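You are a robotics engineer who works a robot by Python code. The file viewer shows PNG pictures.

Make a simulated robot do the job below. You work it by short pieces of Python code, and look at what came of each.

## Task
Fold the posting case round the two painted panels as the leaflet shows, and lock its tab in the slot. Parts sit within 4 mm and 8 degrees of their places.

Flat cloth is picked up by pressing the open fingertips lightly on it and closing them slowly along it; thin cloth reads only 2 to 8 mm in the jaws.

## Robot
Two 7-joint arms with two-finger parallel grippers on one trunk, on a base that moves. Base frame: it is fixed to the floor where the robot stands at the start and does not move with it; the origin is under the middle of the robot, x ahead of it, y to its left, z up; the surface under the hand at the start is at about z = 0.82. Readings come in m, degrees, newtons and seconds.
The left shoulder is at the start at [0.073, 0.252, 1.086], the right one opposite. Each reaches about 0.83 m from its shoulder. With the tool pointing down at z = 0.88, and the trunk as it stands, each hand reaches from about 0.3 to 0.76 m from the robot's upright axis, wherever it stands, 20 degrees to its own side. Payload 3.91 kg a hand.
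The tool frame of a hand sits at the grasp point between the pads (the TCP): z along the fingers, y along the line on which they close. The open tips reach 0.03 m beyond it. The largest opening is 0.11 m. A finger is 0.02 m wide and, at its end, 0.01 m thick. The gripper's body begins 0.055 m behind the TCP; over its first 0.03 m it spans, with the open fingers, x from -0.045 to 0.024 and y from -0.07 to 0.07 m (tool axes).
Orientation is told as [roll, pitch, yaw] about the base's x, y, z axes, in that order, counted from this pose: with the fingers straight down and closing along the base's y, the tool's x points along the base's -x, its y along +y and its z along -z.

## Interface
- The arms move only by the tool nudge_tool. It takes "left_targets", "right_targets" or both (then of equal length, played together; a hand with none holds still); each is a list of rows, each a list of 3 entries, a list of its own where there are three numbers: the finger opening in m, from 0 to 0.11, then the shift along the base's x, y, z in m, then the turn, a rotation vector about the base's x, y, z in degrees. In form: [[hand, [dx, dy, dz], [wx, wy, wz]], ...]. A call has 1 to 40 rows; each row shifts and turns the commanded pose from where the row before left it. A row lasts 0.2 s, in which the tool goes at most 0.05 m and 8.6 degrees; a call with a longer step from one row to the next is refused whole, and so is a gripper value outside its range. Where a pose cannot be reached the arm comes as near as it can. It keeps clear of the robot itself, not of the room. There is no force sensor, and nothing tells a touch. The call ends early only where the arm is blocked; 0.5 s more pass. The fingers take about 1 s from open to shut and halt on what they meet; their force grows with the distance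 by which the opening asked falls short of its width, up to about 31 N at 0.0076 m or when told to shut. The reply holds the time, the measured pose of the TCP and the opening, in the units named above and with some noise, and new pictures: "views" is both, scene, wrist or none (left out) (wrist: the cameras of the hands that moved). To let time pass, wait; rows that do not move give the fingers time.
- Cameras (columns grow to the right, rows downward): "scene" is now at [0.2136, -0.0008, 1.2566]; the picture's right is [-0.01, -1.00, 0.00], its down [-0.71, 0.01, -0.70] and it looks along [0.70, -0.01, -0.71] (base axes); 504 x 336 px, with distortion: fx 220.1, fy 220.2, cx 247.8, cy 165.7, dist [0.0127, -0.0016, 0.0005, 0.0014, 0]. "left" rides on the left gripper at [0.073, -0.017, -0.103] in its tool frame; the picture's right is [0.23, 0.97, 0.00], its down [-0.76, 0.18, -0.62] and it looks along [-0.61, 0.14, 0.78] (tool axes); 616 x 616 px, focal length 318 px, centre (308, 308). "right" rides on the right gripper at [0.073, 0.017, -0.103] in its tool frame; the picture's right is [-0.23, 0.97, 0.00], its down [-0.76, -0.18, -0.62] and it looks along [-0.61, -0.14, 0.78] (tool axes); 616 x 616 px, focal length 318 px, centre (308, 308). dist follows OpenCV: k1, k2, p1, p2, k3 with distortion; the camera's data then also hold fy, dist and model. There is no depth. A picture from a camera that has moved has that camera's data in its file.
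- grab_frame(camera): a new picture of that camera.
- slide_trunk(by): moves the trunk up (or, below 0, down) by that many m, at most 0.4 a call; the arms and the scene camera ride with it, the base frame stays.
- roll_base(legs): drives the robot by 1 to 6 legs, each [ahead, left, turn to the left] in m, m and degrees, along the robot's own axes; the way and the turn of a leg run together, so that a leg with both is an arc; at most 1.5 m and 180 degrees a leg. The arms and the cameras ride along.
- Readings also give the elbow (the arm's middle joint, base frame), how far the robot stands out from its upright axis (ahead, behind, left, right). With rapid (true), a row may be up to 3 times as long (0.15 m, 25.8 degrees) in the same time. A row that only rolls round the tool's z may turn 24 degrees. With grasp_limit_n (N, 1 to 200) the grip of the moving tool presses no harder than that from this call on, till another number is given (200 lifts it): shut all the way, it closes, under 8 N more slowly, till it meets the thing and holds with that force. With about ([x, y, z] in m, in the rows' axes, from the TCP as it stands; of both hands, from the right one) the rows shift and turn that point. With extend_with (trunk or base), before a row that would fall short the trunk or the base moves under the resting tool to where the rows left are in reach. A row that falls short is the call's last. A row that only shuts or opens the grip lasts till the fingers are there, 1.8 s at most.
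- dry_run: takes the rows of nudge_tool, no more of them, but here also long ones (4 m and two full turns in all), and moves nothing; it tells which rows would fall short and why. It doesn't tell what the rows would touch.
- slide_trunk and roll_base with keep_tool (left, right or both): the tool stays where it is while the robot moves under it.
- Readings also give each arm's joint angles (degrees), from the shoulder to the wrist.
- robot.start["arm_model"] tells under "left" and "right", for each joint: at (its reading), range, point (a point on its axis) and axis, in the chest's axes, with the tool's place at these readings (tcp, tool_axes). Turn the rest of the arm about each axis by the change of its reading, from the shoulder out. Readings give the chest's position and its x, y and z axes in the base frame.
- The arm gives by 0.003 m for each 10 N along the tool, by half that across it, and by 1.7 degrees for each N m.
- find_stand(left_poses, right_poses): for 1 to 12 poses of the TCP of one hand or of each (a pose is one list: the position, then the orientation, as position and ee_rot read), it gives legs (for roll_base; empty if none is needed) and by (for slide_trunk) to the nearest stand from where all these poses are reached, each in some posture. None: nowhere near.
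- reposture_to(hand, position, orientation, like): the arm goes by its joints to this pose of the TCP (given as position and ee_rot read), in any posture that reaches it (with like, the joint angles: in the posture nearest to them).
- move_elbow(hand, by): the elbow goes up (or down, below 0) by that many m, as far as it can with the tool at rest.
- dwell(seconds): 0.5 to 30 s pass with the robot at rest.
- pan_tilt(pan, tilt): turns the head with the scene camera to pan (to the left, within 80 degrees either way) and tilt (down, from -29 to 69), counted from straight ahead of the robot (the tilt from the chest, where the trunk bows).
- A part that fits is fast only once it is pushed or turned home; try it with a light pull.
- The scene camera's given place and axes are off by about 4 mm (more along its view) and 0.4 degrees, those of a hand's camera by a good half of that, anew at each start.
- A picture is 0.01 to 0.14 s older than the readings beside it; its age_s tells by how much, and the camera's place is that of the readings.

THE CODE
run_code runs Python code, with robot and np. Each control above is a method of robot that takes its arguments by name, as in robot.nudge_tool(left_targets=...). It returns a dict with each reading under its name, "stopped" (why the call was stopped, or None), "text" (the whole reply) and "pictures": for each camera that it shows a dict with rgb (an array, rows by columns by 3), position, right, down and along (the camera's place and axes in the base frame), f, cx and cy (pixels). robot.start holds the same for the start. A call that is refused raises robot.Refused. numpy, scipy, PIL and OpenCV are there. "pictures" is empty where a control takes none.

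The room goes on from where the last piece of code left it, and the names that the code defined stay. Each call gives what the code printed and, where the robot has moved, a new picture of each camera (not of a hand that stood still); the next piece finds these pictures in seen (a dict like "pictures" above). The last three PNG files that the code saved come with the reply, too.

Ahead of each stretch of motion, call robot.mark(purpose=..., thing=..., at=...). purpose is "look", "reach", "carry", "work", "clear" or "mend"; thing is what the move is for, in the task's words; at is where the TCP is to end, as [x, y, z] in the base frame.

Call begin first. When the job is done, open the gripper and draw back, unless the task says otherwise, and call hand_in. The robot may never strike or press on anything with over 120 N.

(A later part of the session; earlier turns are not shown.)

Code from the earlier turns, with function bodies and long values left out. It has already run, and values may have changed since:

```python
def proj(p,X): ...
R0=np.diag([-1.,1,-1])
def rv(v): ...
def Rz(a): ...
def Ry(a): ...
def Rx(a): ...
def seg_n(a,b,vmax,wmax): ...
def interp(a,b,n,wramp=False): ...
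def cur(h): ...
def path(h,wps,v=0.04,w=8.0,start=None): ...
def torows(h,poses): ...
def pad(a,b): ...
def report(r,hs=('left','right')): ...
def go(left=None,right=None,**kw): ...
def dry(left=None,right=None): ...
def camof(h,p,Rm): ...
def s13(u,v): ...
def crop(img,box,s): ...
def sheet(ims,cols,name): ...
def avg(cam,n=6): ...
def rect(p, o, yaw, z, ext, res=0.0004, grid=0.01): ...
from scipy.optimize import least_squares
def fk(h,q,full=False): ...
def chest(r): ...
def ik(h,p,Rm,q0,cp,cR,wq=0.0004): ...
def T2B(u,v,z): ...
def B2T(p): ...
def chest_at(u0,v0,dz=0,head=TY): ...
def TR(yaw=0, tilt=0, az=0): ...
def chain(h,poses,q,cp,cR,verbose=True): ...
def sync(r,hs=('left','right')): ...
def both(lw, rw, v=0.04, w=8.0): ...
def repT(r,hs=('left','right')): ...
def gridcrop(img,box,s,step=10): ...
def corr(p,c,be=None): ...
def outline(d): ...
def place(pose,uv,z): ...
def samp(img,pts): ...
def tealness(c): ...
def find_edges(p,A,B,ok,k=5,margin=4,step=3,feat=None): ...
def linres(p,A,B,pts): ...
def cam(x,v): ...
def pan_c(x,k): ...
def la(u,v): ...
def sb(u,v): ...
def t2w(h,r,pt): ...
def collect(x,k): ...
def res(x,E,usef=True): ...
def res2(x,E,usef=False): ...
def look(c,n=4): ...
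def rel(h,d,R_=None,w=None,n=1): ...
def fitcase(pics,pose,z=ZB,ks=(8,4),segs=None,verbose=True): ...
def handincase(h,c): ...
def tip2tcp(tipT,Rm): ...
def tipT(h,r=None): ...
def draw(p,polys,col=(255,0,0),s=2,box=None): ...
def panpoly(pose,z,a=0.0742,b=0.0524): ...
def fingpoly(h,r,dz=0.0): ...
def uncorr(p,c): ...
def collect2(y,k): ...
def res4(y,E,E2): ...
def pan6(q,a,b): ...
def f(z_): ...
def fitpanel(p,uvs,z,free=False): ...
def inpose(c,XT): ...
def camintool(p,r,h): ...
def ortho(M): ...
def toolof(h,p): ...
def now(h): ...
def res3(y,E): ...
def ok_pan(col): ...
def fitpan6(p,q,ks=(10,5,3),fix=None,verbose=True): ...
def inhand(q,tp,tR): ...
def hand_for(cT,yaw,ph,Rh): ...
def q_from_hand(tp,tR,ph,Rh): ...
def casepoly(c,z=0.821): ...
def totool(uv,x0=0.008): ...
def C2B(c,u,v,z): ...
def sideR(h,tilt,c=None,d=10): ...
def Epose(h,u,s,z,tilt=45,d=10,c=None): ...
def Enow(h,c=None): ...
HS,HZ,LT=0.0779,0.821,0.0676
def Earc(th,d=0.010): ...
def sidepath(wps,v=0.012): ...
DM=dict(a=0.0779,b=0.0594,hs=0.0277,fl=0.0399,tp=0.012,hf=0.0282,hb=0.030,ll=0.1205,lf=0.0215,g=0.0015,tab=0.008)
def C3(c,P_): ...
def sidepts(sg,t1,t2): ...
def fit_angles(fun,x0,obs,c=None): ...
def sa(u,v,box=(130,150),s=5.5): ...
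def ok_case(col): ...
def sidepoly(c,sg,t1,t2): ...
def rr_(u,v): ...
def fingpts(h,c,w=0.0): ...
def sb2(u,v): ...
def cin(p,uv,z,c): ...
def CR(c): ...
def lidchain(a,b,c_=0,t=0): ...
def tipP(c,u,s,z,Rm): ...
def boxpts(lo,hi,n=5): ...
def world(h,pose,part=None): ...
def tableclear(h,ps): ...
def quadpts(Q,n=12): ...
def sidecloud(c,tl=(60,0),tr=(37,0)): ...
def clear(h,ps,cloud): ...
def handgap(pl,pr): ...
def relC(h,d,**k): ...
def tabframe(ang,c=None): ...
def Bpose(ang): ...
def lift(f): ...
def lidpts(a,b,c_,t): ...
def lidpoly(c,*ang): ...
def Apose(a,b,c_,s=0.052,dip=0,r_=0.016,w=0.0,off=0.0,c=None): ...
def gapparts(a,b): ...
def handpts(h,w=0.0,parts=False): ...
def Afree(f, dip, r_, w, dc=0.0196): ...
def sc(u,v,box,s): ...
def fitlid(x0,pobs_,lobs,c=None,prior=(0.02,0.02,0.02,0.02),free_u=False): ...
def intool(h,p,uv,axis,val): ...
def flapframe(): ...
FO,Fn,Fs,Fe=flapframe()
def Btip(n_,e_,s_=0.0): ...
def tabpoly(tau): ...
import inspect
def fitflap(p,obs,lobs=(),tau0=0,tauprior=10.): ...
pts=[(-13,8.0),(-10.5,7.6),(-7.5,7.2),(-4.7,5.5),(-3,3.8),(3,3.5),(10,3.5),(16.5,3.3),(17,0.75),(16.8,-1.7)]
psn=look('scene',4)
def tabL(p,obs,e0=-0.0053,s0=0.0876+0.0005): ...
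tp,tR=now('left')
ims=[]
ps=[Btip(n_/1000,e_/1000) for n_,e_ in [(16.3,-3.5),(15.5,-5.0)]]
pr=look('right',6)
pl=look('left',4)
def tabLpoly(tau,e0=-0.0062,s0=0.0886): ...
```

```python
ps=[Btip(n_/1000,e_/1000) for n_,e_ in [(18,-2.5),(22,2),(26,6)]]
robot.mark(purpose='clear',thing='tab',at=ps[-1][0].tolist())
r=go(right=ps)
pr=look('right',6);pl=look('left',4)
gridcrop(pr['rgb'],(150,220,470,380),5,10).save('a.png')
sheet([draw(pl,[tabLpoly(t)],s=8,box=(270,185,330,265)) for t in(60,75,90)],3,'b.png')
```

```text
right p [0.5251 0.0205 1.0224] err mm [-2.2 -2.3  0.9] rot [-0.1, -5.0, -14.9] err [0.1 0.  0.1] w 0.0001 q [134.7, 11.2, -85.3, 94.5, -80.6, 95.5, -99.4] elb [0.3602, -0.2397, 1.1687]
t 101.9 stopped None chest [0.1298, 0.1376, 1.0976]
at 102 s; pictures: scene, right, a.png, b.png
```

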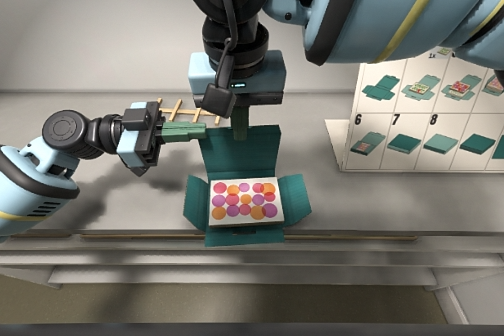

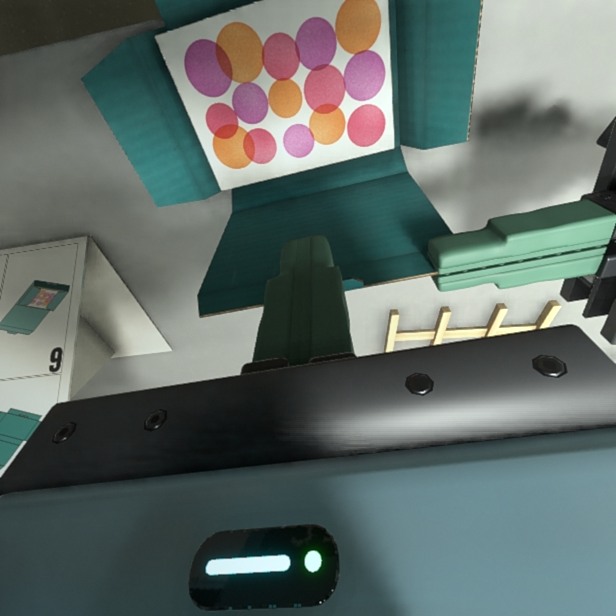

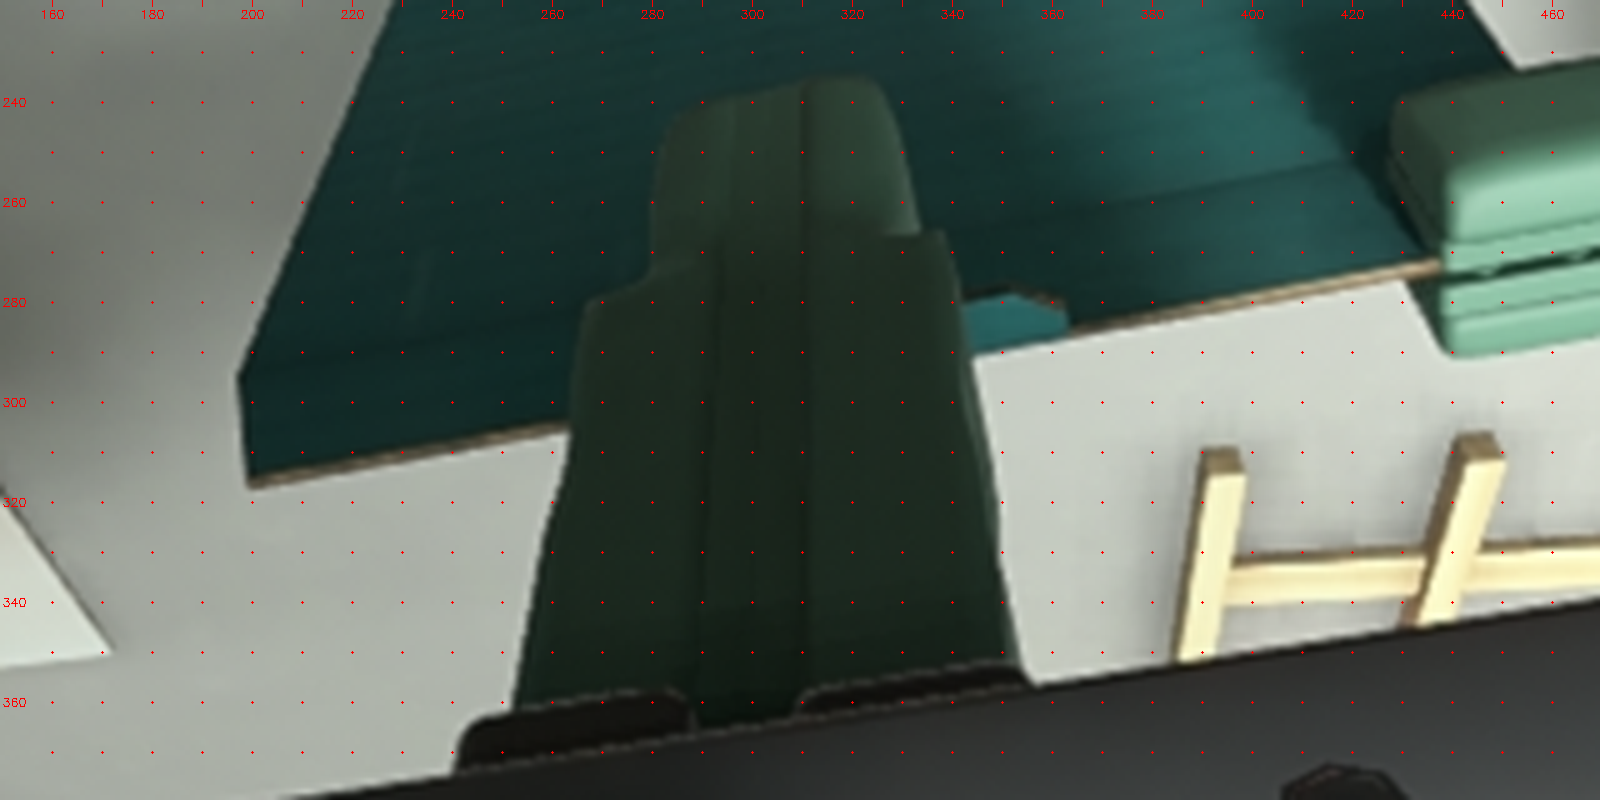

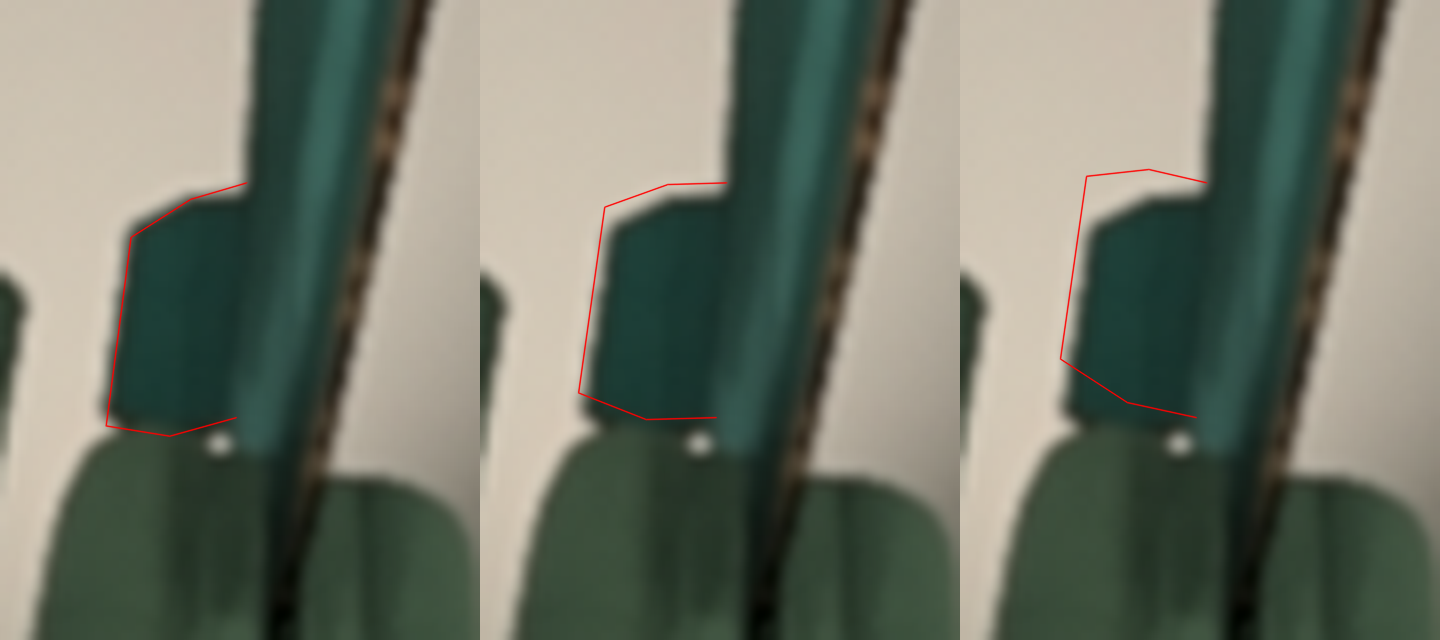

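```python
ps=[Btip(n_/1000,e_/1000) for n_,e_ in [(19,7),(17,4.5),(16.8,-1.2),(15.5,-5.0),(13.7,-6.8)]]
robot.mark(purpose='work',thing='tab',at=ps[-1][0].tolist())
r=go(right=ps)
pr=look('right',6);pl=look('left',4)
gridcrop(pr['rgb'],(150,200,470,360),5,10).save('a.png')
sheet([draw(pl,[tabLpoly(t)],s=8,box=(270,185,330,255)) for t in(135,150,165)],3,'b.png')
```

```text
right p [0.5405 0.0178 1.0098] err mm [ 0.2 -1.5 -0.1] rot [-0.2, -4.9, -14.9] err [0.1 0.2 0. ] w 0.0001 q [134.3, 10.6, -87.2, 91.8, -81.3, 94.0, -101.8] elb [0.3641, -0.2408, 1.1691]
t 103.2 stopped None chest [0.1302, 0.1379, 1.0982]
at 103 s; pictures: scene, right, a.png, b.png
```

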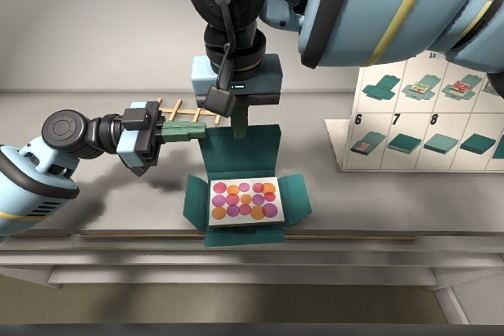

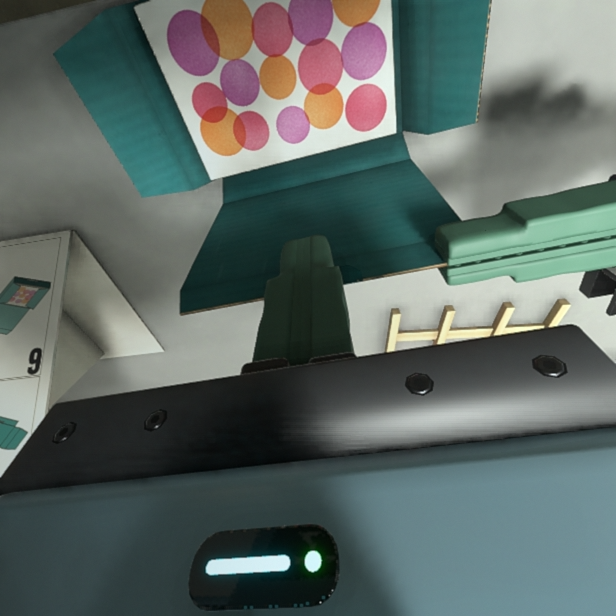

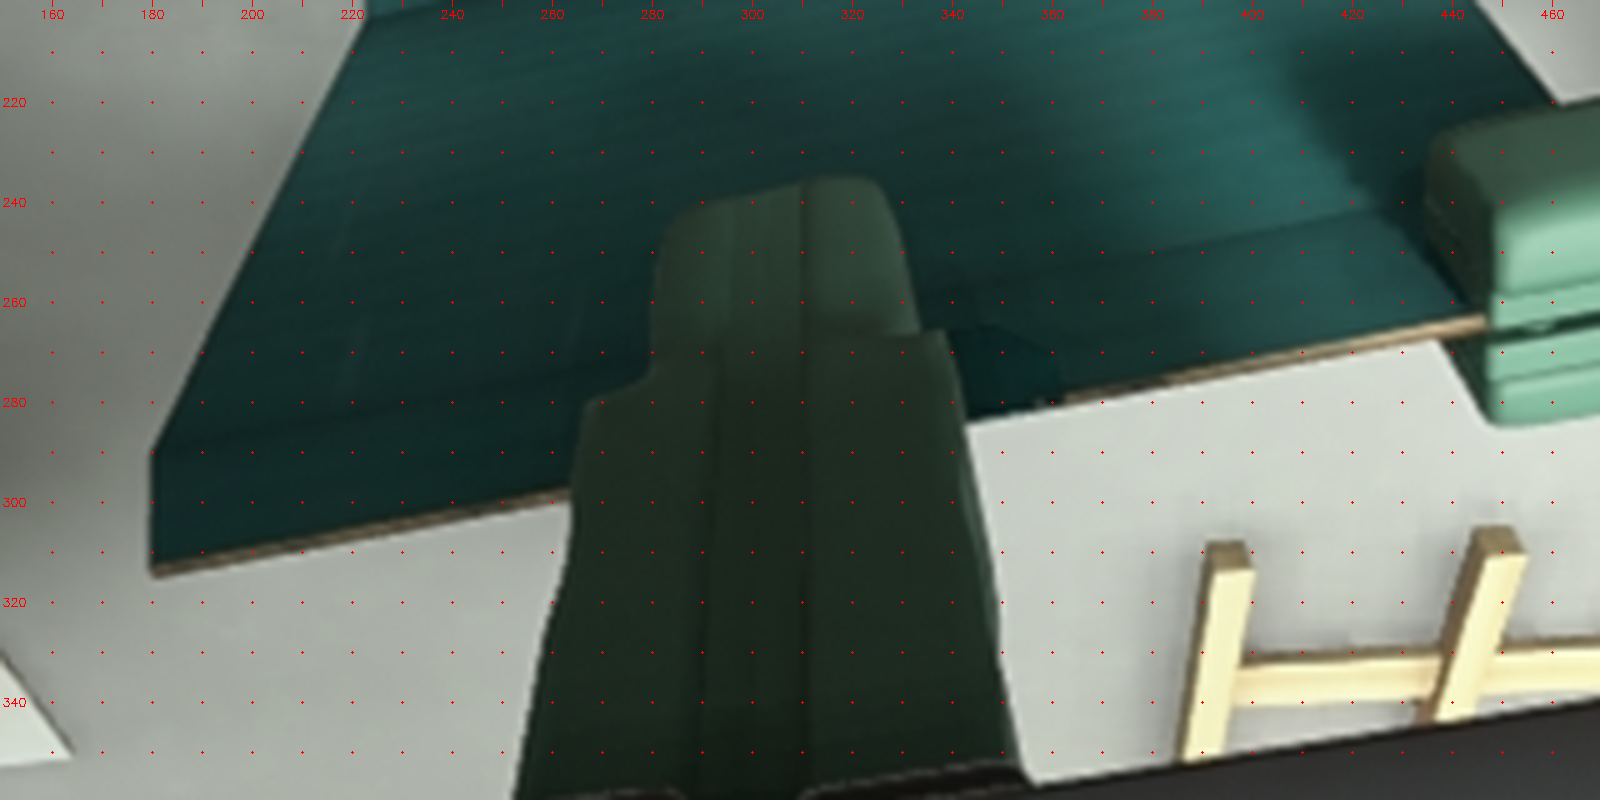

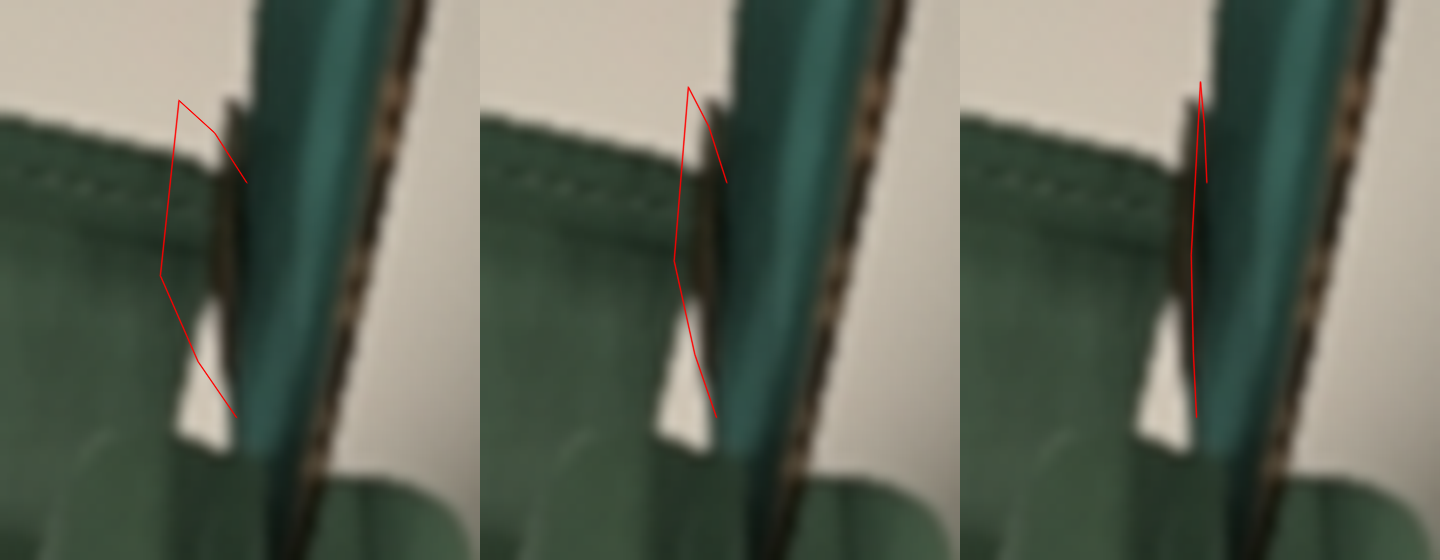

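```python
am=robot.start['arm_model']['right']
for k in am: print(k,np.round(am[k],3) if k!='slides' else am[k])
CS=np.array([0.4597,0.186,np.radians(3.8)]);yc=3.8
def FR(tilt,az=0,c=None,flip=False):
    y=np.degrees((CS if c is None else c)[2])+az
    return TR(y+(-180 if flip else 0),tilt,y)
for tilt,az,u,z in[(30,0,-0.035,0.85),(45,0,-0.035,0.85),(55,0,-0.035,0.85),(75,0,-0.06,0.825),(75,30,-0.06,0.825),(75,50,-0.06,0.825)]:
    Rm=FR(tilt,az);p=tipP(CS,u,0,z,Rm);print('---',tilt,az)
    a=cur('right');mid=(tipP(CS,-0.05,-0.03,0.93,FR(20,az/2)),FR(20,az/2),0.0)
    rr=robot.dry_run(right_targets=torows('right',[mid,(p,Rm,0.0)]));print(rr['text'][:600])
```

```text
at [131.97  43.87 -63.16 118.89 -64.14 115.16 -97.14]
range [[ -66.  170.]
 [ -23.  147.]
 [-147.  147.]
 [   2.  144.]
 [-164.  164.]
 [-115.  115.]
 [-172.  172.]]
point [[ 0.02  -0.182  0.   ]
 [ 0.02  -0.252  0.   ]
 [ 0.074 -0.321  0.048]
 [ 0.203 -0.463  0.183]
 [ 0.208 -0.384  0.248]
 [ 0.182 -0.196  0.336]
 [ 0.21  -0.196  0.289]]
axis [[ 0.    -1.     0.   ]
 [ 0.669  0.    -0.744]
 [ 0.536 -0.693  0.482]
 [-0.829 -0.326  0.454]
 [-0.121  0.898  0.423]
 [-0.853  0.124 -0.507]
 [ 0.511  0.    -0.859]]
slides [False, False, False, False, False, False, False]
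tcp [ 0.28  -0.196  0.173]
tool_axes [[-0.859  0.    -0.511]
 [ 0.     1.     0.   ]
 [ 0.511  0.    -0.859]]
--- 30 0
every row is in reach
--- 45 0
every row is in reach
--- 55 0
every row is in reach
--- 75 0
right hand would fall short: row 2 (row 2: the arm would meet the robot's body; short by 0.025 m and 10.0 degrees; another posture of the arm reaches the last pose; with extend_with the robot looks for a place from which the rows are in reach)
--- 75 30
right hand would fall short: row 2 (row 2: joint 4 at its end (1 is at the shoulder); short by 0.078 m and 34.0 degrees; another posture of the arm reaches the last pose; with extend_with the robot looks for a place from which the rows are in reach)
--- 75 50
right hand would fall short: row 2 (row 2: joint 4 at its end (1 is at the shoulder); short by 0.079 m and 37.0 degrees; another posture of the arm reaches the last pose; with extend_with the robot looks for a place from which the rows are in reach)
at 103 s; pictures: scene
```

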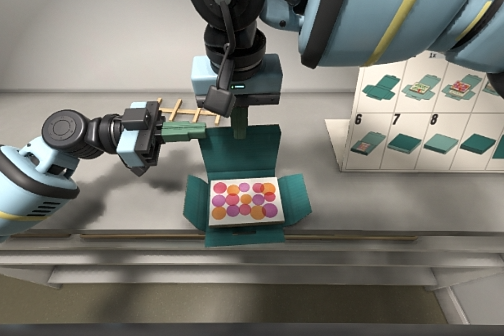

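```python
def RR(t,f,c=None):
    c=CS if c is None else c
    return CR(c)@rv(np.array([1.,0,0])*t)@rv(np.array([0,-1.,0])*f)@R0
def flappt(sg,t1,t2,d,off):
    a1,a2=np.radians([t1,t1+t2])
    s=DM['a']+DM['hs']*np.cos(a1)+d*np.cos(a2)+off*np.sin(a2);z=HZ+DM['hs']*np.sin(a1)+d*np.sin(a2)-off*np.cos(a2)
    return sg*s,z
RREF=np.array([0.007,0.0077,0.027]);RB_=np.array([-0.0005,-0.0015,0.0005])
def Rfold(t1,t2,d,t,f,u=-0.033,gap=0.0,c=None):
    c=CS if c is None else c
    Rm=RR(t,f,c);s,z=flappt(-1,t1,t2,d,0.00375+gap)
    return (C3(c,[u,s,z])[0]-Rm@RREF-RB_,Rm,0.0)
print(np.round(CR(CS).T@RR(58,8),2))
pre=Rfold(37,0,0.050,58,8,gap=0.010)
w1=Btip(0.0165,-0.0045);w2=Btip(0.021,0.0);w3=Btip(0.032,0.003)
mid=(tipP(CS,0.0,-0.085,0.955,RR(25,8)),RR(25,8),0.0)
mid2=(tipP(CS,-0.02,-0.150,0.895,RR(50,8)),RR(50,8),0.0)
ps=[w1,w2,w3]+path('right',[mid,mid2,pre+(0.02,)],start=w3)
print(len(ps),tableclear('right',ps));print(clear('right',ps,sidecloud(CS)))
Q=C3(CS,lidpts(68,27,0,0));lidc=np.vstack([quadpts(Q[[1,2,7,6]],25),quadpts(Q[[2,3,8,7]],25)])
print(clear('right',ps,lidc));print(handgap([cur('left')],ps))
SCH=[(37,0),(50,6),(63,13),(74,21),(84,30),(91,39),(95,49),(96,59),(96,69),(94,79),(91,88)]
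def rsched(i):
    t1,t2=SCH[i];ph=t1+t2;k=(ph-37)/(183-37)
    return (t1,t2,0.032-0.0044*k,58-64*k,8+37*np.clip((k-0.3)/0.7,0,1)**1.2)
fold=[Rfold(*rsched(i)) for i in range(len(SCH))]
print(tableclear('right',fold),clear('right',fold,lidc),handgap([cur('left')],fold))
_=dry(right=ps+fold)
```

```text
[[-0.99 -0.    0.14]
 [ 0.12  0.53  0.84]
 [-0.07  0.85 -0.52]]
14 [161. 165. 167. 157. 147. 138. 129. 113.  97.  81.  66.  50.  34.  18.]
[142. 145. 147. 153. 132. 113.  95.  74.  55.  40.  34.  24.  15.  11.]
[  3.   7.  18.  26.  34.  43.  51.  59.  70.  85. 100. 103. 105. 108.]
[ 46.  47.  48.  71.  94. 117. 141. 160. 180. 201. 222. 228. 234. 242.]
[16. 29. 39. 44. 45. 44. 40. 37. 34. 31. 28.] [97. 89. 68. 60. 67. 77. 85. 85. 86. 87. 88.] [226. 211. 184. 158. 135. 121. 113. 110. 111. 114. 118.]
every row is in reach
at 103 s; pictures: scene
```

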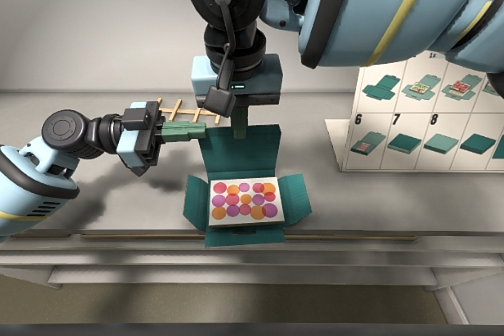

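```python
robot.mark(purpose='reach',thing='right side flap',at=pre[0].tolist())
r=go(right=ps)
pr=look('right',6);pl=look('left',4);psn=look('scene',4)
sheet([draw(pl,[tabLpoly(t)],s=8,box=(270,185,330,265)) for t in(75,90,105)],3,'a.png')
draw(pr,casepoly(CS)+sidepoly(CS,-1,37,0)+sidepoly(CS,1,60,0),s=2).save('b.png')
draw(psn,casepoly(CS)+sidepoly(CS,-1,37,0)+sidepoly(CS,1,60,0),s=7,box=(170,150,350,260)).save('c.png')
```

```text
right p [ 0.4208 -0.1324  0.8641] err mm [-1.2 -1.9 -0.3] rot [58.1, -4.1, -21.5] err [-0.1  0.2 -0. ] w 0.0001 q [86.5, 69.0, -74.7, 122.8, -63.3, 37.6, -151.3] elb [0.092, -0.4298, 1.0161]
t 106.7 stopped None chest [0.1303, 0.1374, 1.0996]
at 107 s; pictures: scene, right, a.png, b.png, c.png
```

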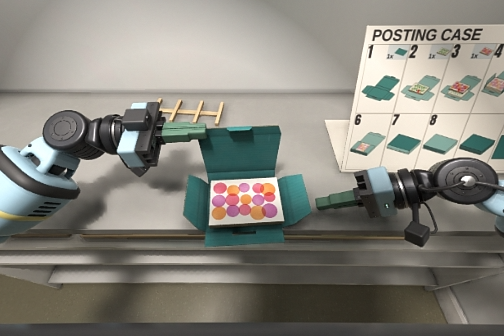

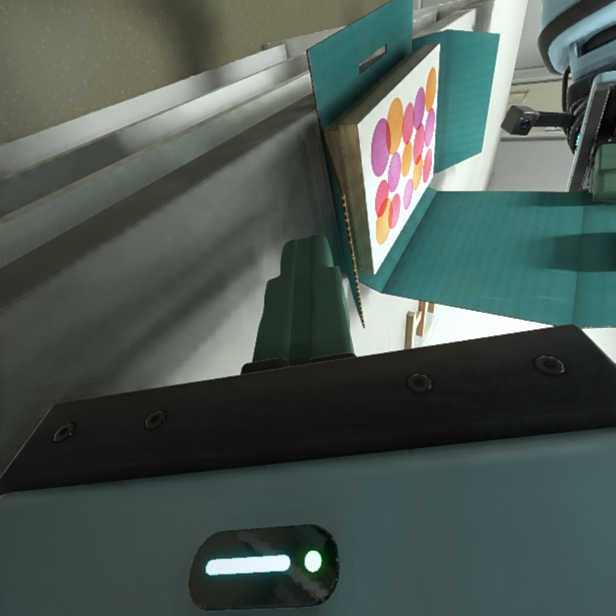

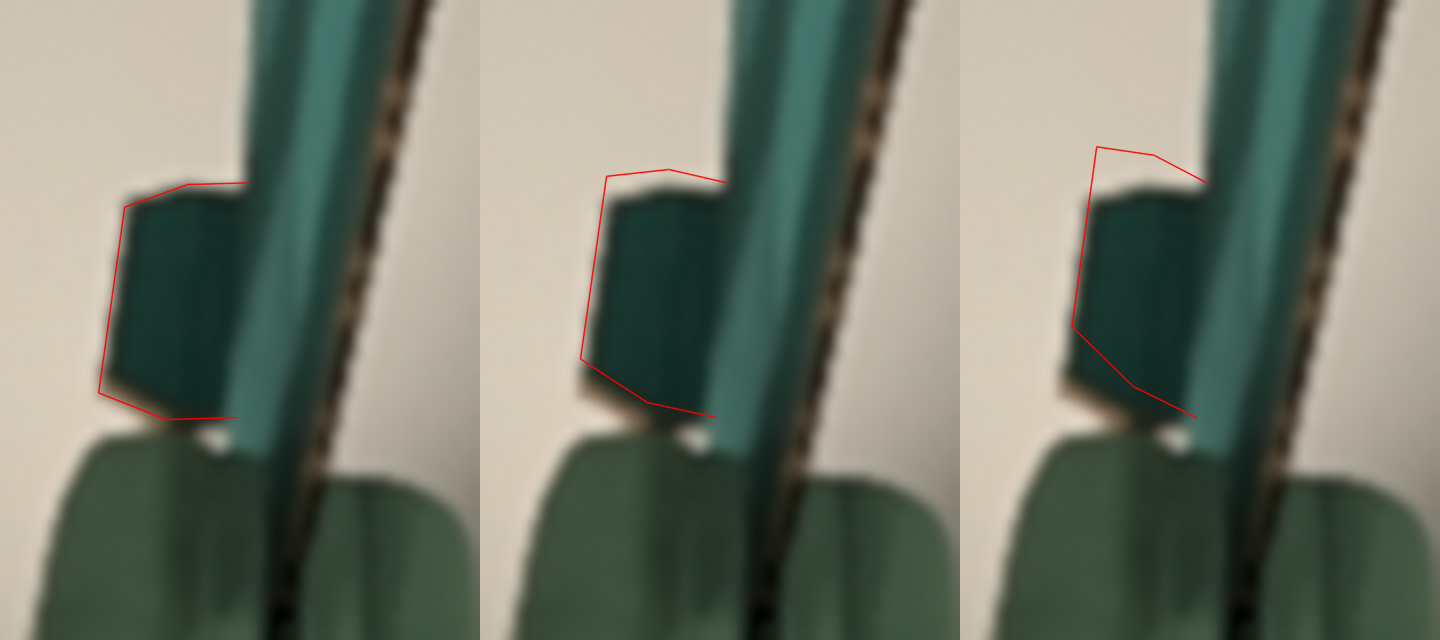

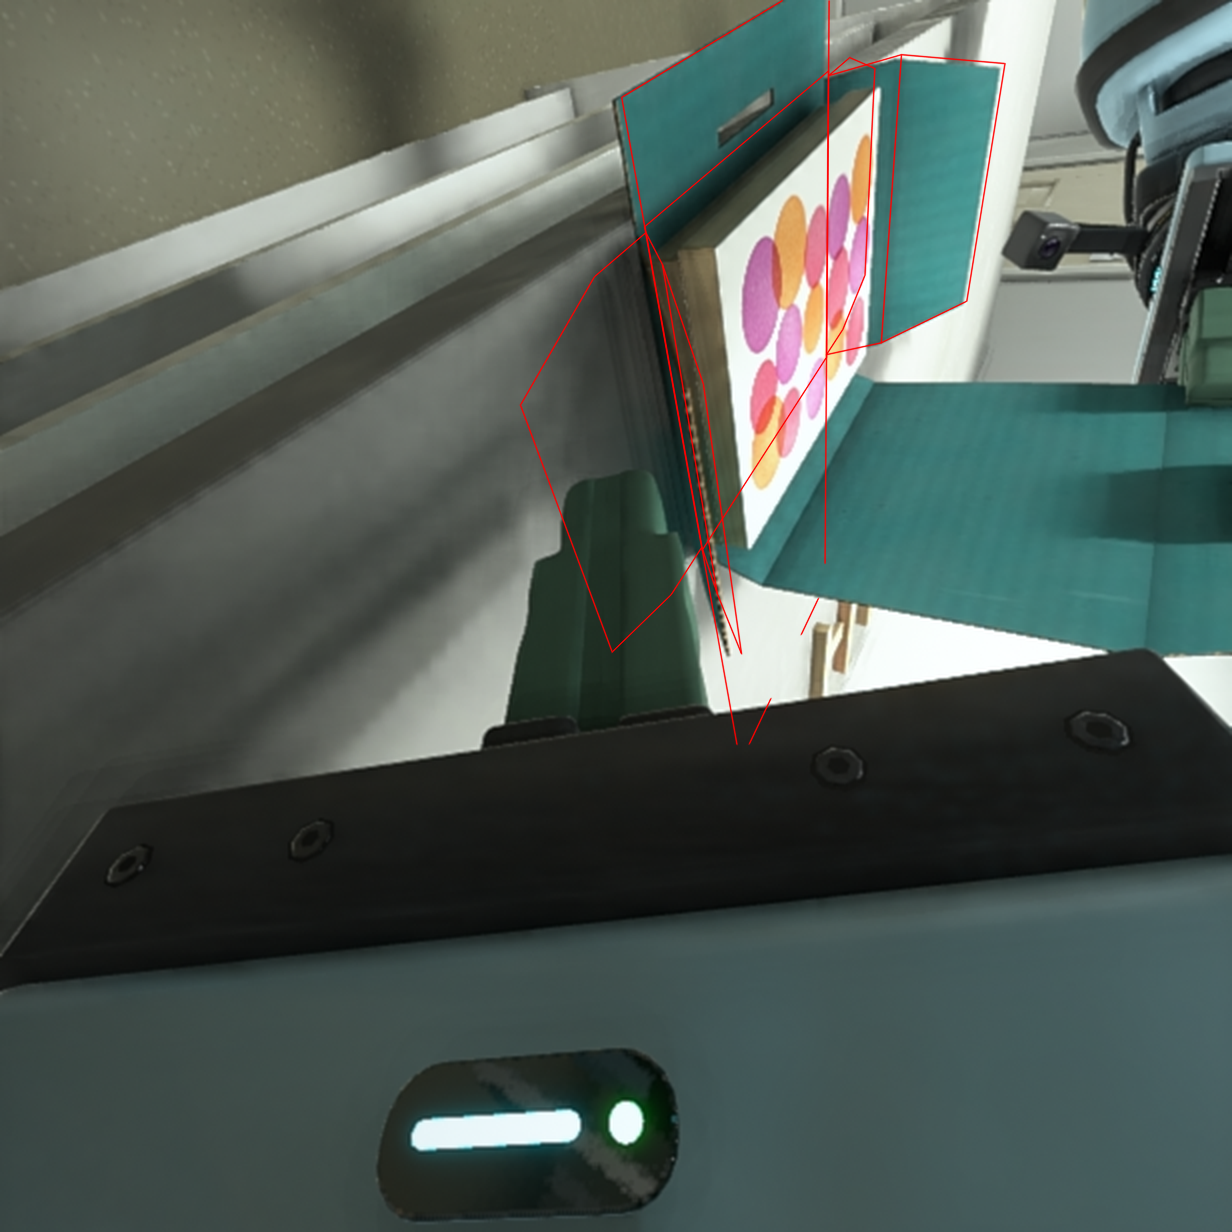

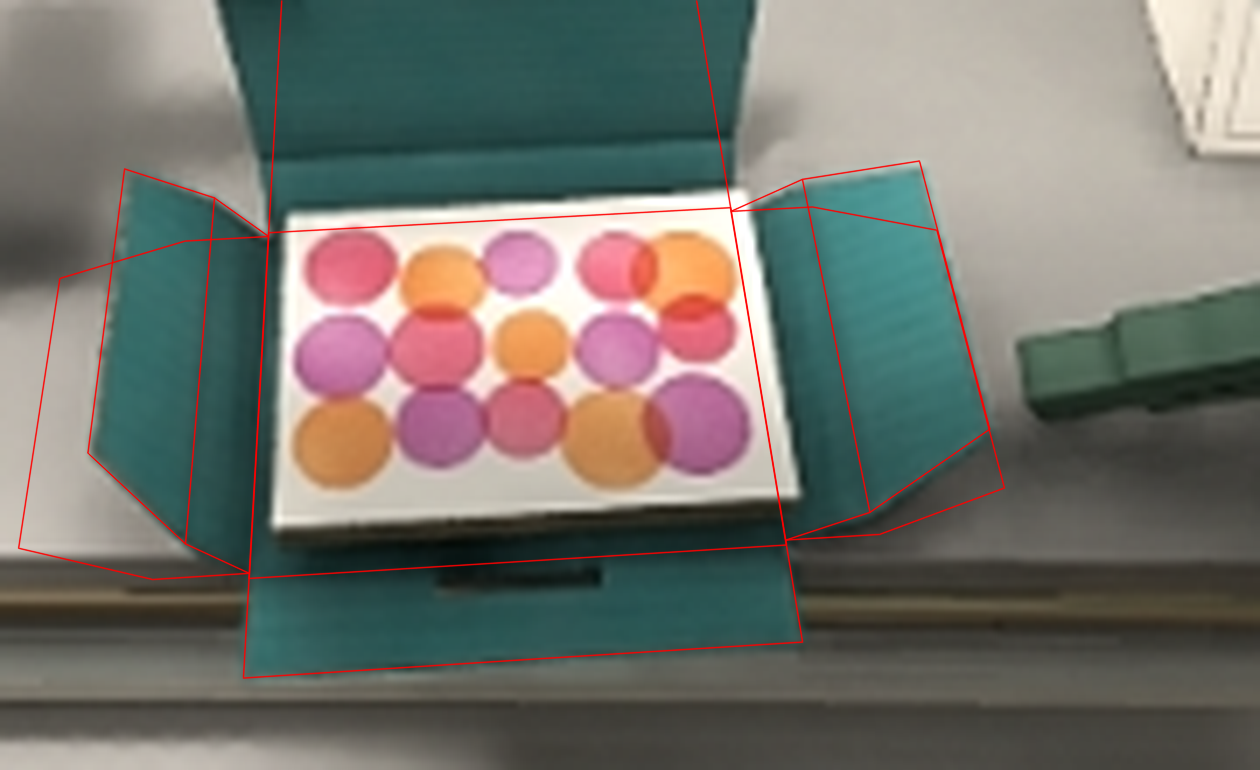

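```python
pre2=Rfold(35,0,0.034,58,8,gap=0.003)
ps=interp(cur('right'),pre2,2)+[Rfold(39,1,0.032,57,8)]+fold[1:6]
# subdivide for a gentle pace
def subdiv(h,ps,n=2):
    a=cur(h);o=[]
    for b in ps:
        o+=interp(a,b,max(n,seg_n(a,b,0.04,8)));a=b
    return o
ps=subdiv('right',ps,1)
robot.mark(purpose='work',thing='right side flap',at=fold[-1][0].tolist())
r=go(right=ps)
pr=look('right',6);psn=look('scene',4)
draw(pr,casepoly(CS)[:2]+casepoly(CS)[9:11]+sidepoly(CS,-1,91,39)+sidepoly(CS,1,60,0),s=3,box=(150,0,616,400)).save('b.png')
draw(psn,casepoly(CS)[:2]+casepoly(CS)[9:11]+sidepoly(CS,-1,91,39)+sidepoly(CS,1,60,0),s=7,box=(170,150,350,260)).save('c.png')
```

```text
right p [ 0.4406 -0.0354  0.898 ] err mm [ 0.8 -2.4  1. ] rot [18.9, -22.5, -22.3] err [ 0.1 -0.3 -0.2] w 0.0001 q [114.7, 37.7, -89.5, 137.4, -121.4, 77.9, -77.7] elb [0.2763, -0.3652, 1.0582]
t 109.5 stopped None chest [0.1302, 0.1383, 1.0989]
at 109 s; pictures: scene, right, b.png, c.png
```

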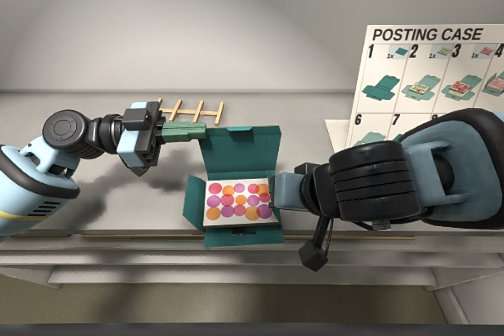

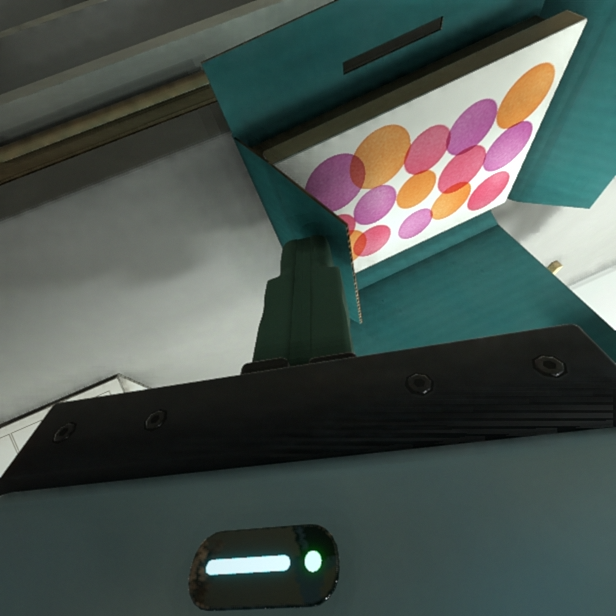

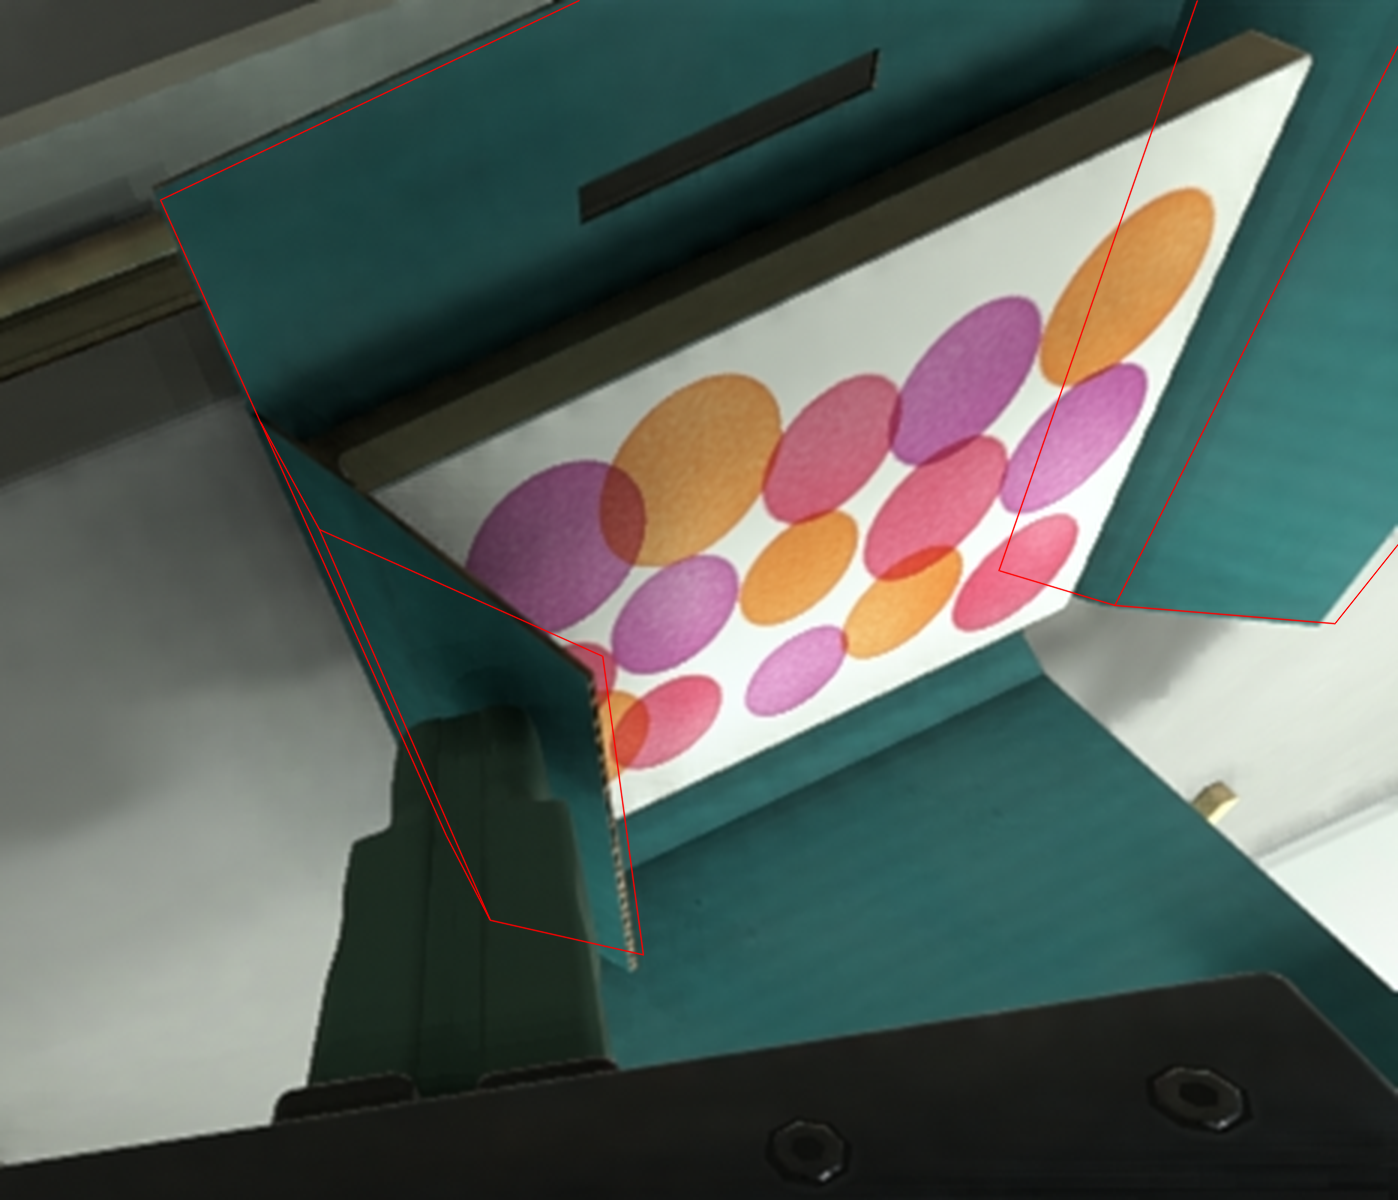

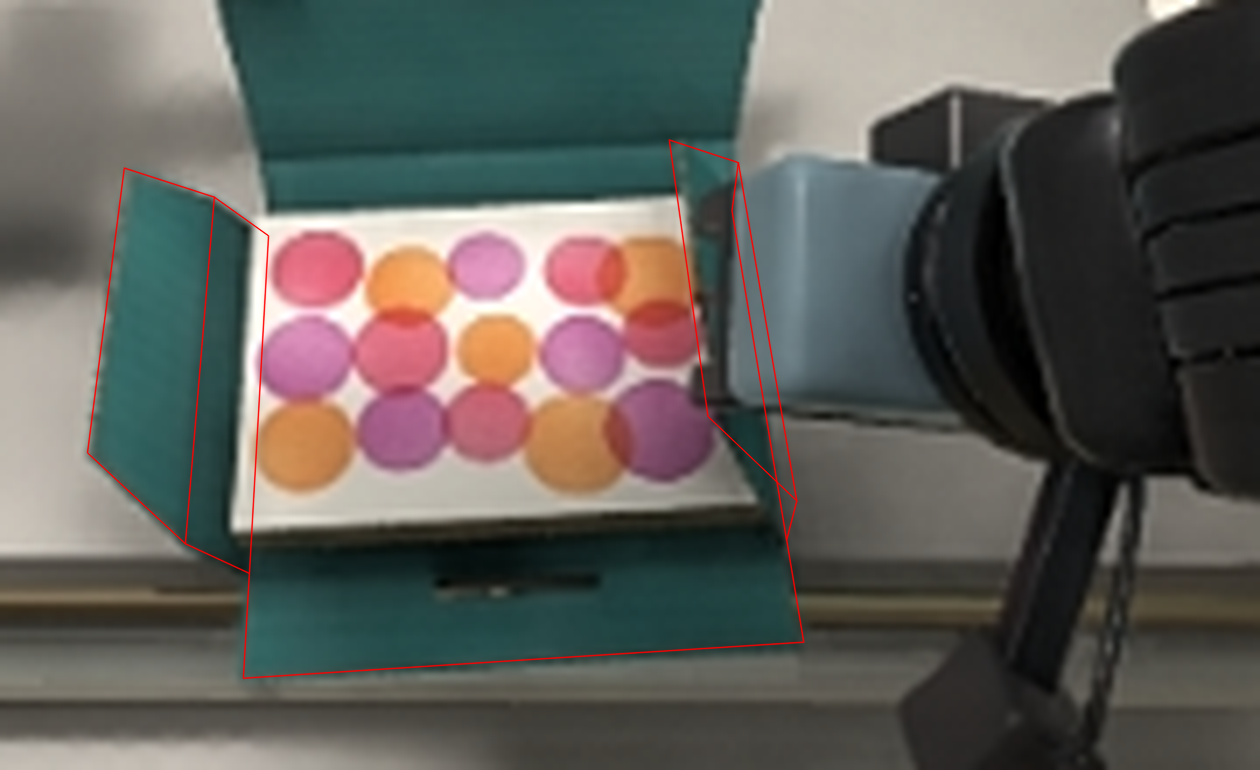

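```python
g=gridcrop(pr['rgb'],(190,40,420,340),5,10);g.save('a.png')
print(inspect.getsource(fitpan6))
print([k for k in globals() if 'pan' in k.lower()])
```

```text
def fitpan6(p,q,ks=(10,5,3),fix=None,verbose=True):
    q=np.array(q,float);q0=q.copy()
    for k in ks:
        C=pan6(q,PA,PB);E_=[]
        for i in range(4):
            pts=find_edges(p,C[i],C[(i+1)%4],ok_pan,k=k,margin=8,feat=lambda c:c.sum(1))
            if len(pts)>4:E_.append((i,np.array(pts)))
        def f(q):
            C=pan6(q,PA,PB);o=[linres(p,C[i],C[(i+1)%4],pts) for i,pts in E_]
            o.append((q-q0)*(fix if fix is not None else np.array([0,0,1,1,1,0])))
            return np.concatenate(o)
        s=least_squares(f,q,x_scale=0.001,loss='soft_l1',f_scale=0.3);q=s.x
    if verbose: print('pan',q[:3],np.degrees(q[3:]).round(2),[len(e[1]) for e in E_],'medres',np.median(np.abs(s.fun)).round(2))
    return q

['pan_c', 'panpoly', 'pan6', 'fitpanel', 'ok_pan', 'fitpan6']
at 109 s; pictures: a.png
```

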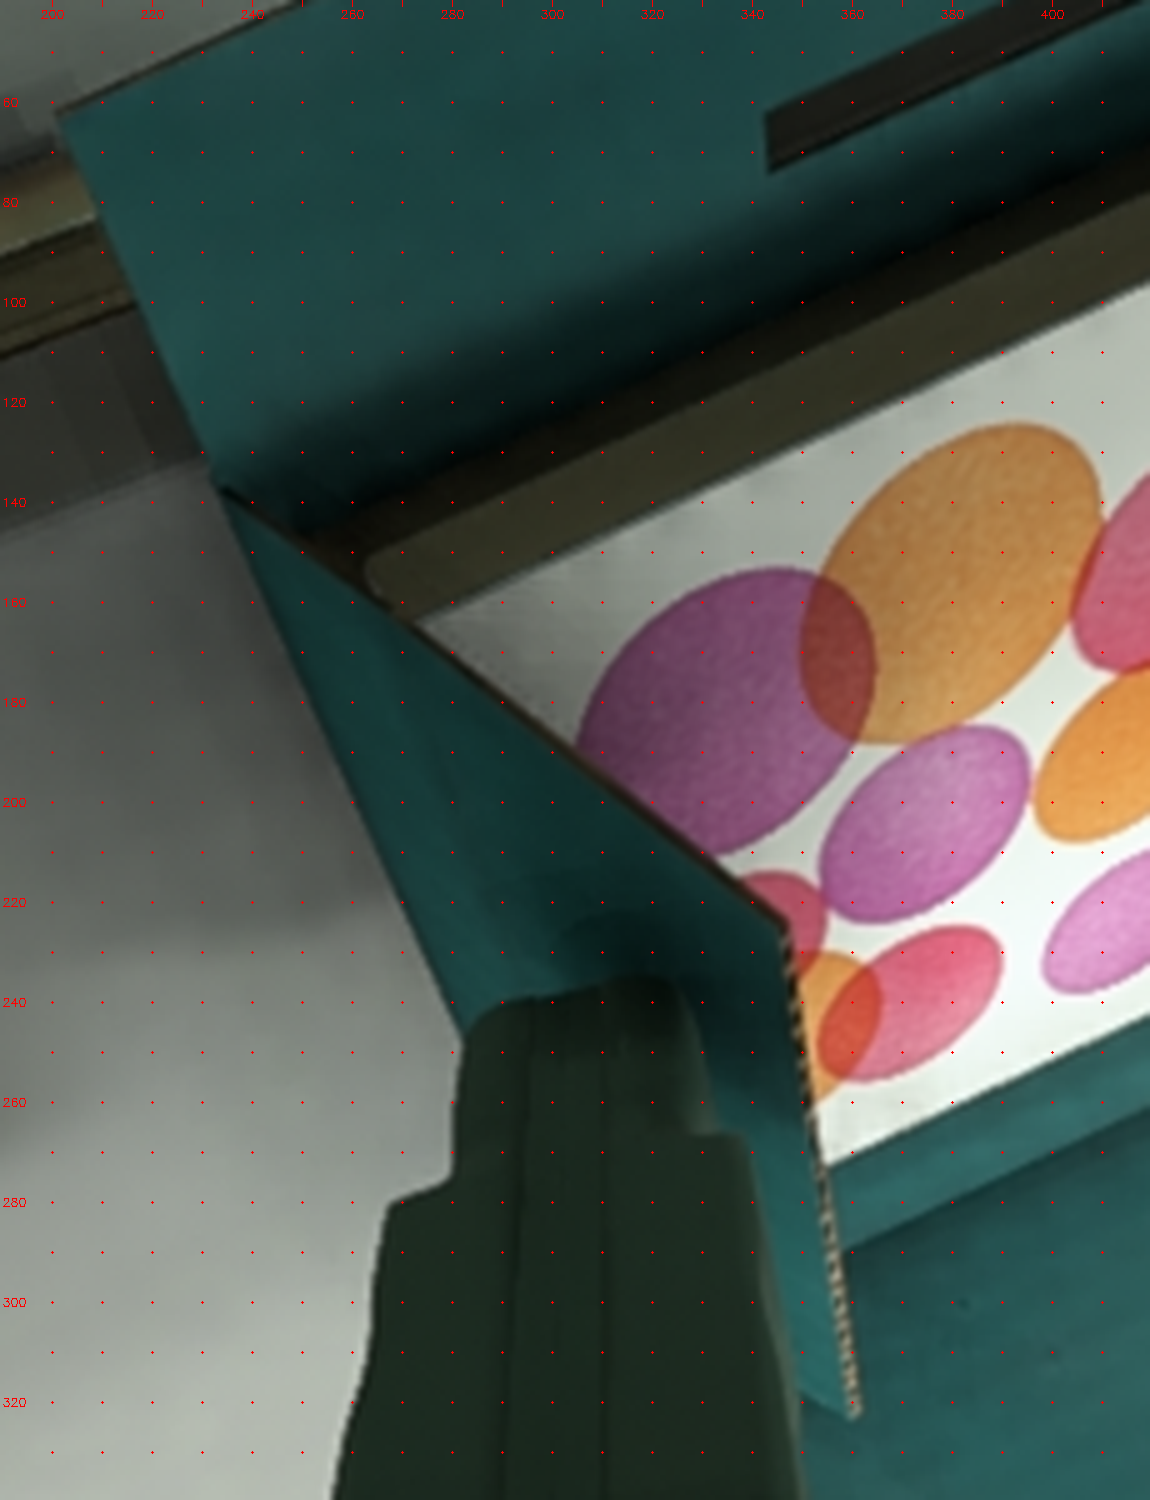

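```python
c1=fitcase([pr,psn],CS,z=0.8212,ks=(8,4),segs=[0,1,9,10])
print(cin(pr,(201,62.5),0.8215,c1),cin(pr,(233,136),0.8215,c1))
def fitside(sg,x0,obs,lobs,c):
    def f(x):
        Q=C3(c,sidepts(sg,*x));o=[proj(p,Q[i])[0]-uv for p,i,uv in obs]
        for p,i,j,uv in lobs:
            m=proj(p,[Q[i],Q[j]]);t=m[1]-m[0];t/=np.linalg.norm(t);o.append([(np.array(uv)-m[1])@np.array([-t[1],t[0]])])
        return np.concatenate(o)
    s=least_squares(f,x0);print('side',s.x.round(1),s.fun.round(1));return s.x
x=fitside(-1,[110,10],[(pr,2,(346.5,224.5)),(pr,3,(360.5,323))],[(pr,0,1,(260,155.5)),(pr,1,2,(300,186))],c1)
for uv in[(437,18.5),(354.5,201.5),(273,164.5),(356,273)]: pass
for uv in[(586.5,19),(505,201.5),(273,164.5),(356,273)]: print(cin(pr,uv,0.8455,c1))
print('bottom FL',cin(pr,(536,15.5),0.8215,c1))
draw(pr,casepoly(c1)[:2]+casepoly(c1)[9:11]+sidepoly(c1,-1,*x)+sidepoly(c1,1,60,0),s=3,box=(150,0,616,400)).save('b.png')
tp,tR=now('right');print('ref',(inpose(c1,B2T(tp+tR@RREF))*1000).round(1))
```

```text
case [0.4586 0.1851] 3.51 n 5 cost 0.31
[-87.4 -77.7] [-59. -78.]
side [107.7   5.2] [ 2.9  2.5  2.4  2.2 -0.1 -0.7]
[-54.3  75.1]
[48.4 75.6]
[-55.4 -68.5]
[ 48.9 -39.5]
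bottom FL [-49.7  73.5]
ref [-28.  -62.6 870.8]
at 109 s; pictures: b.png
```

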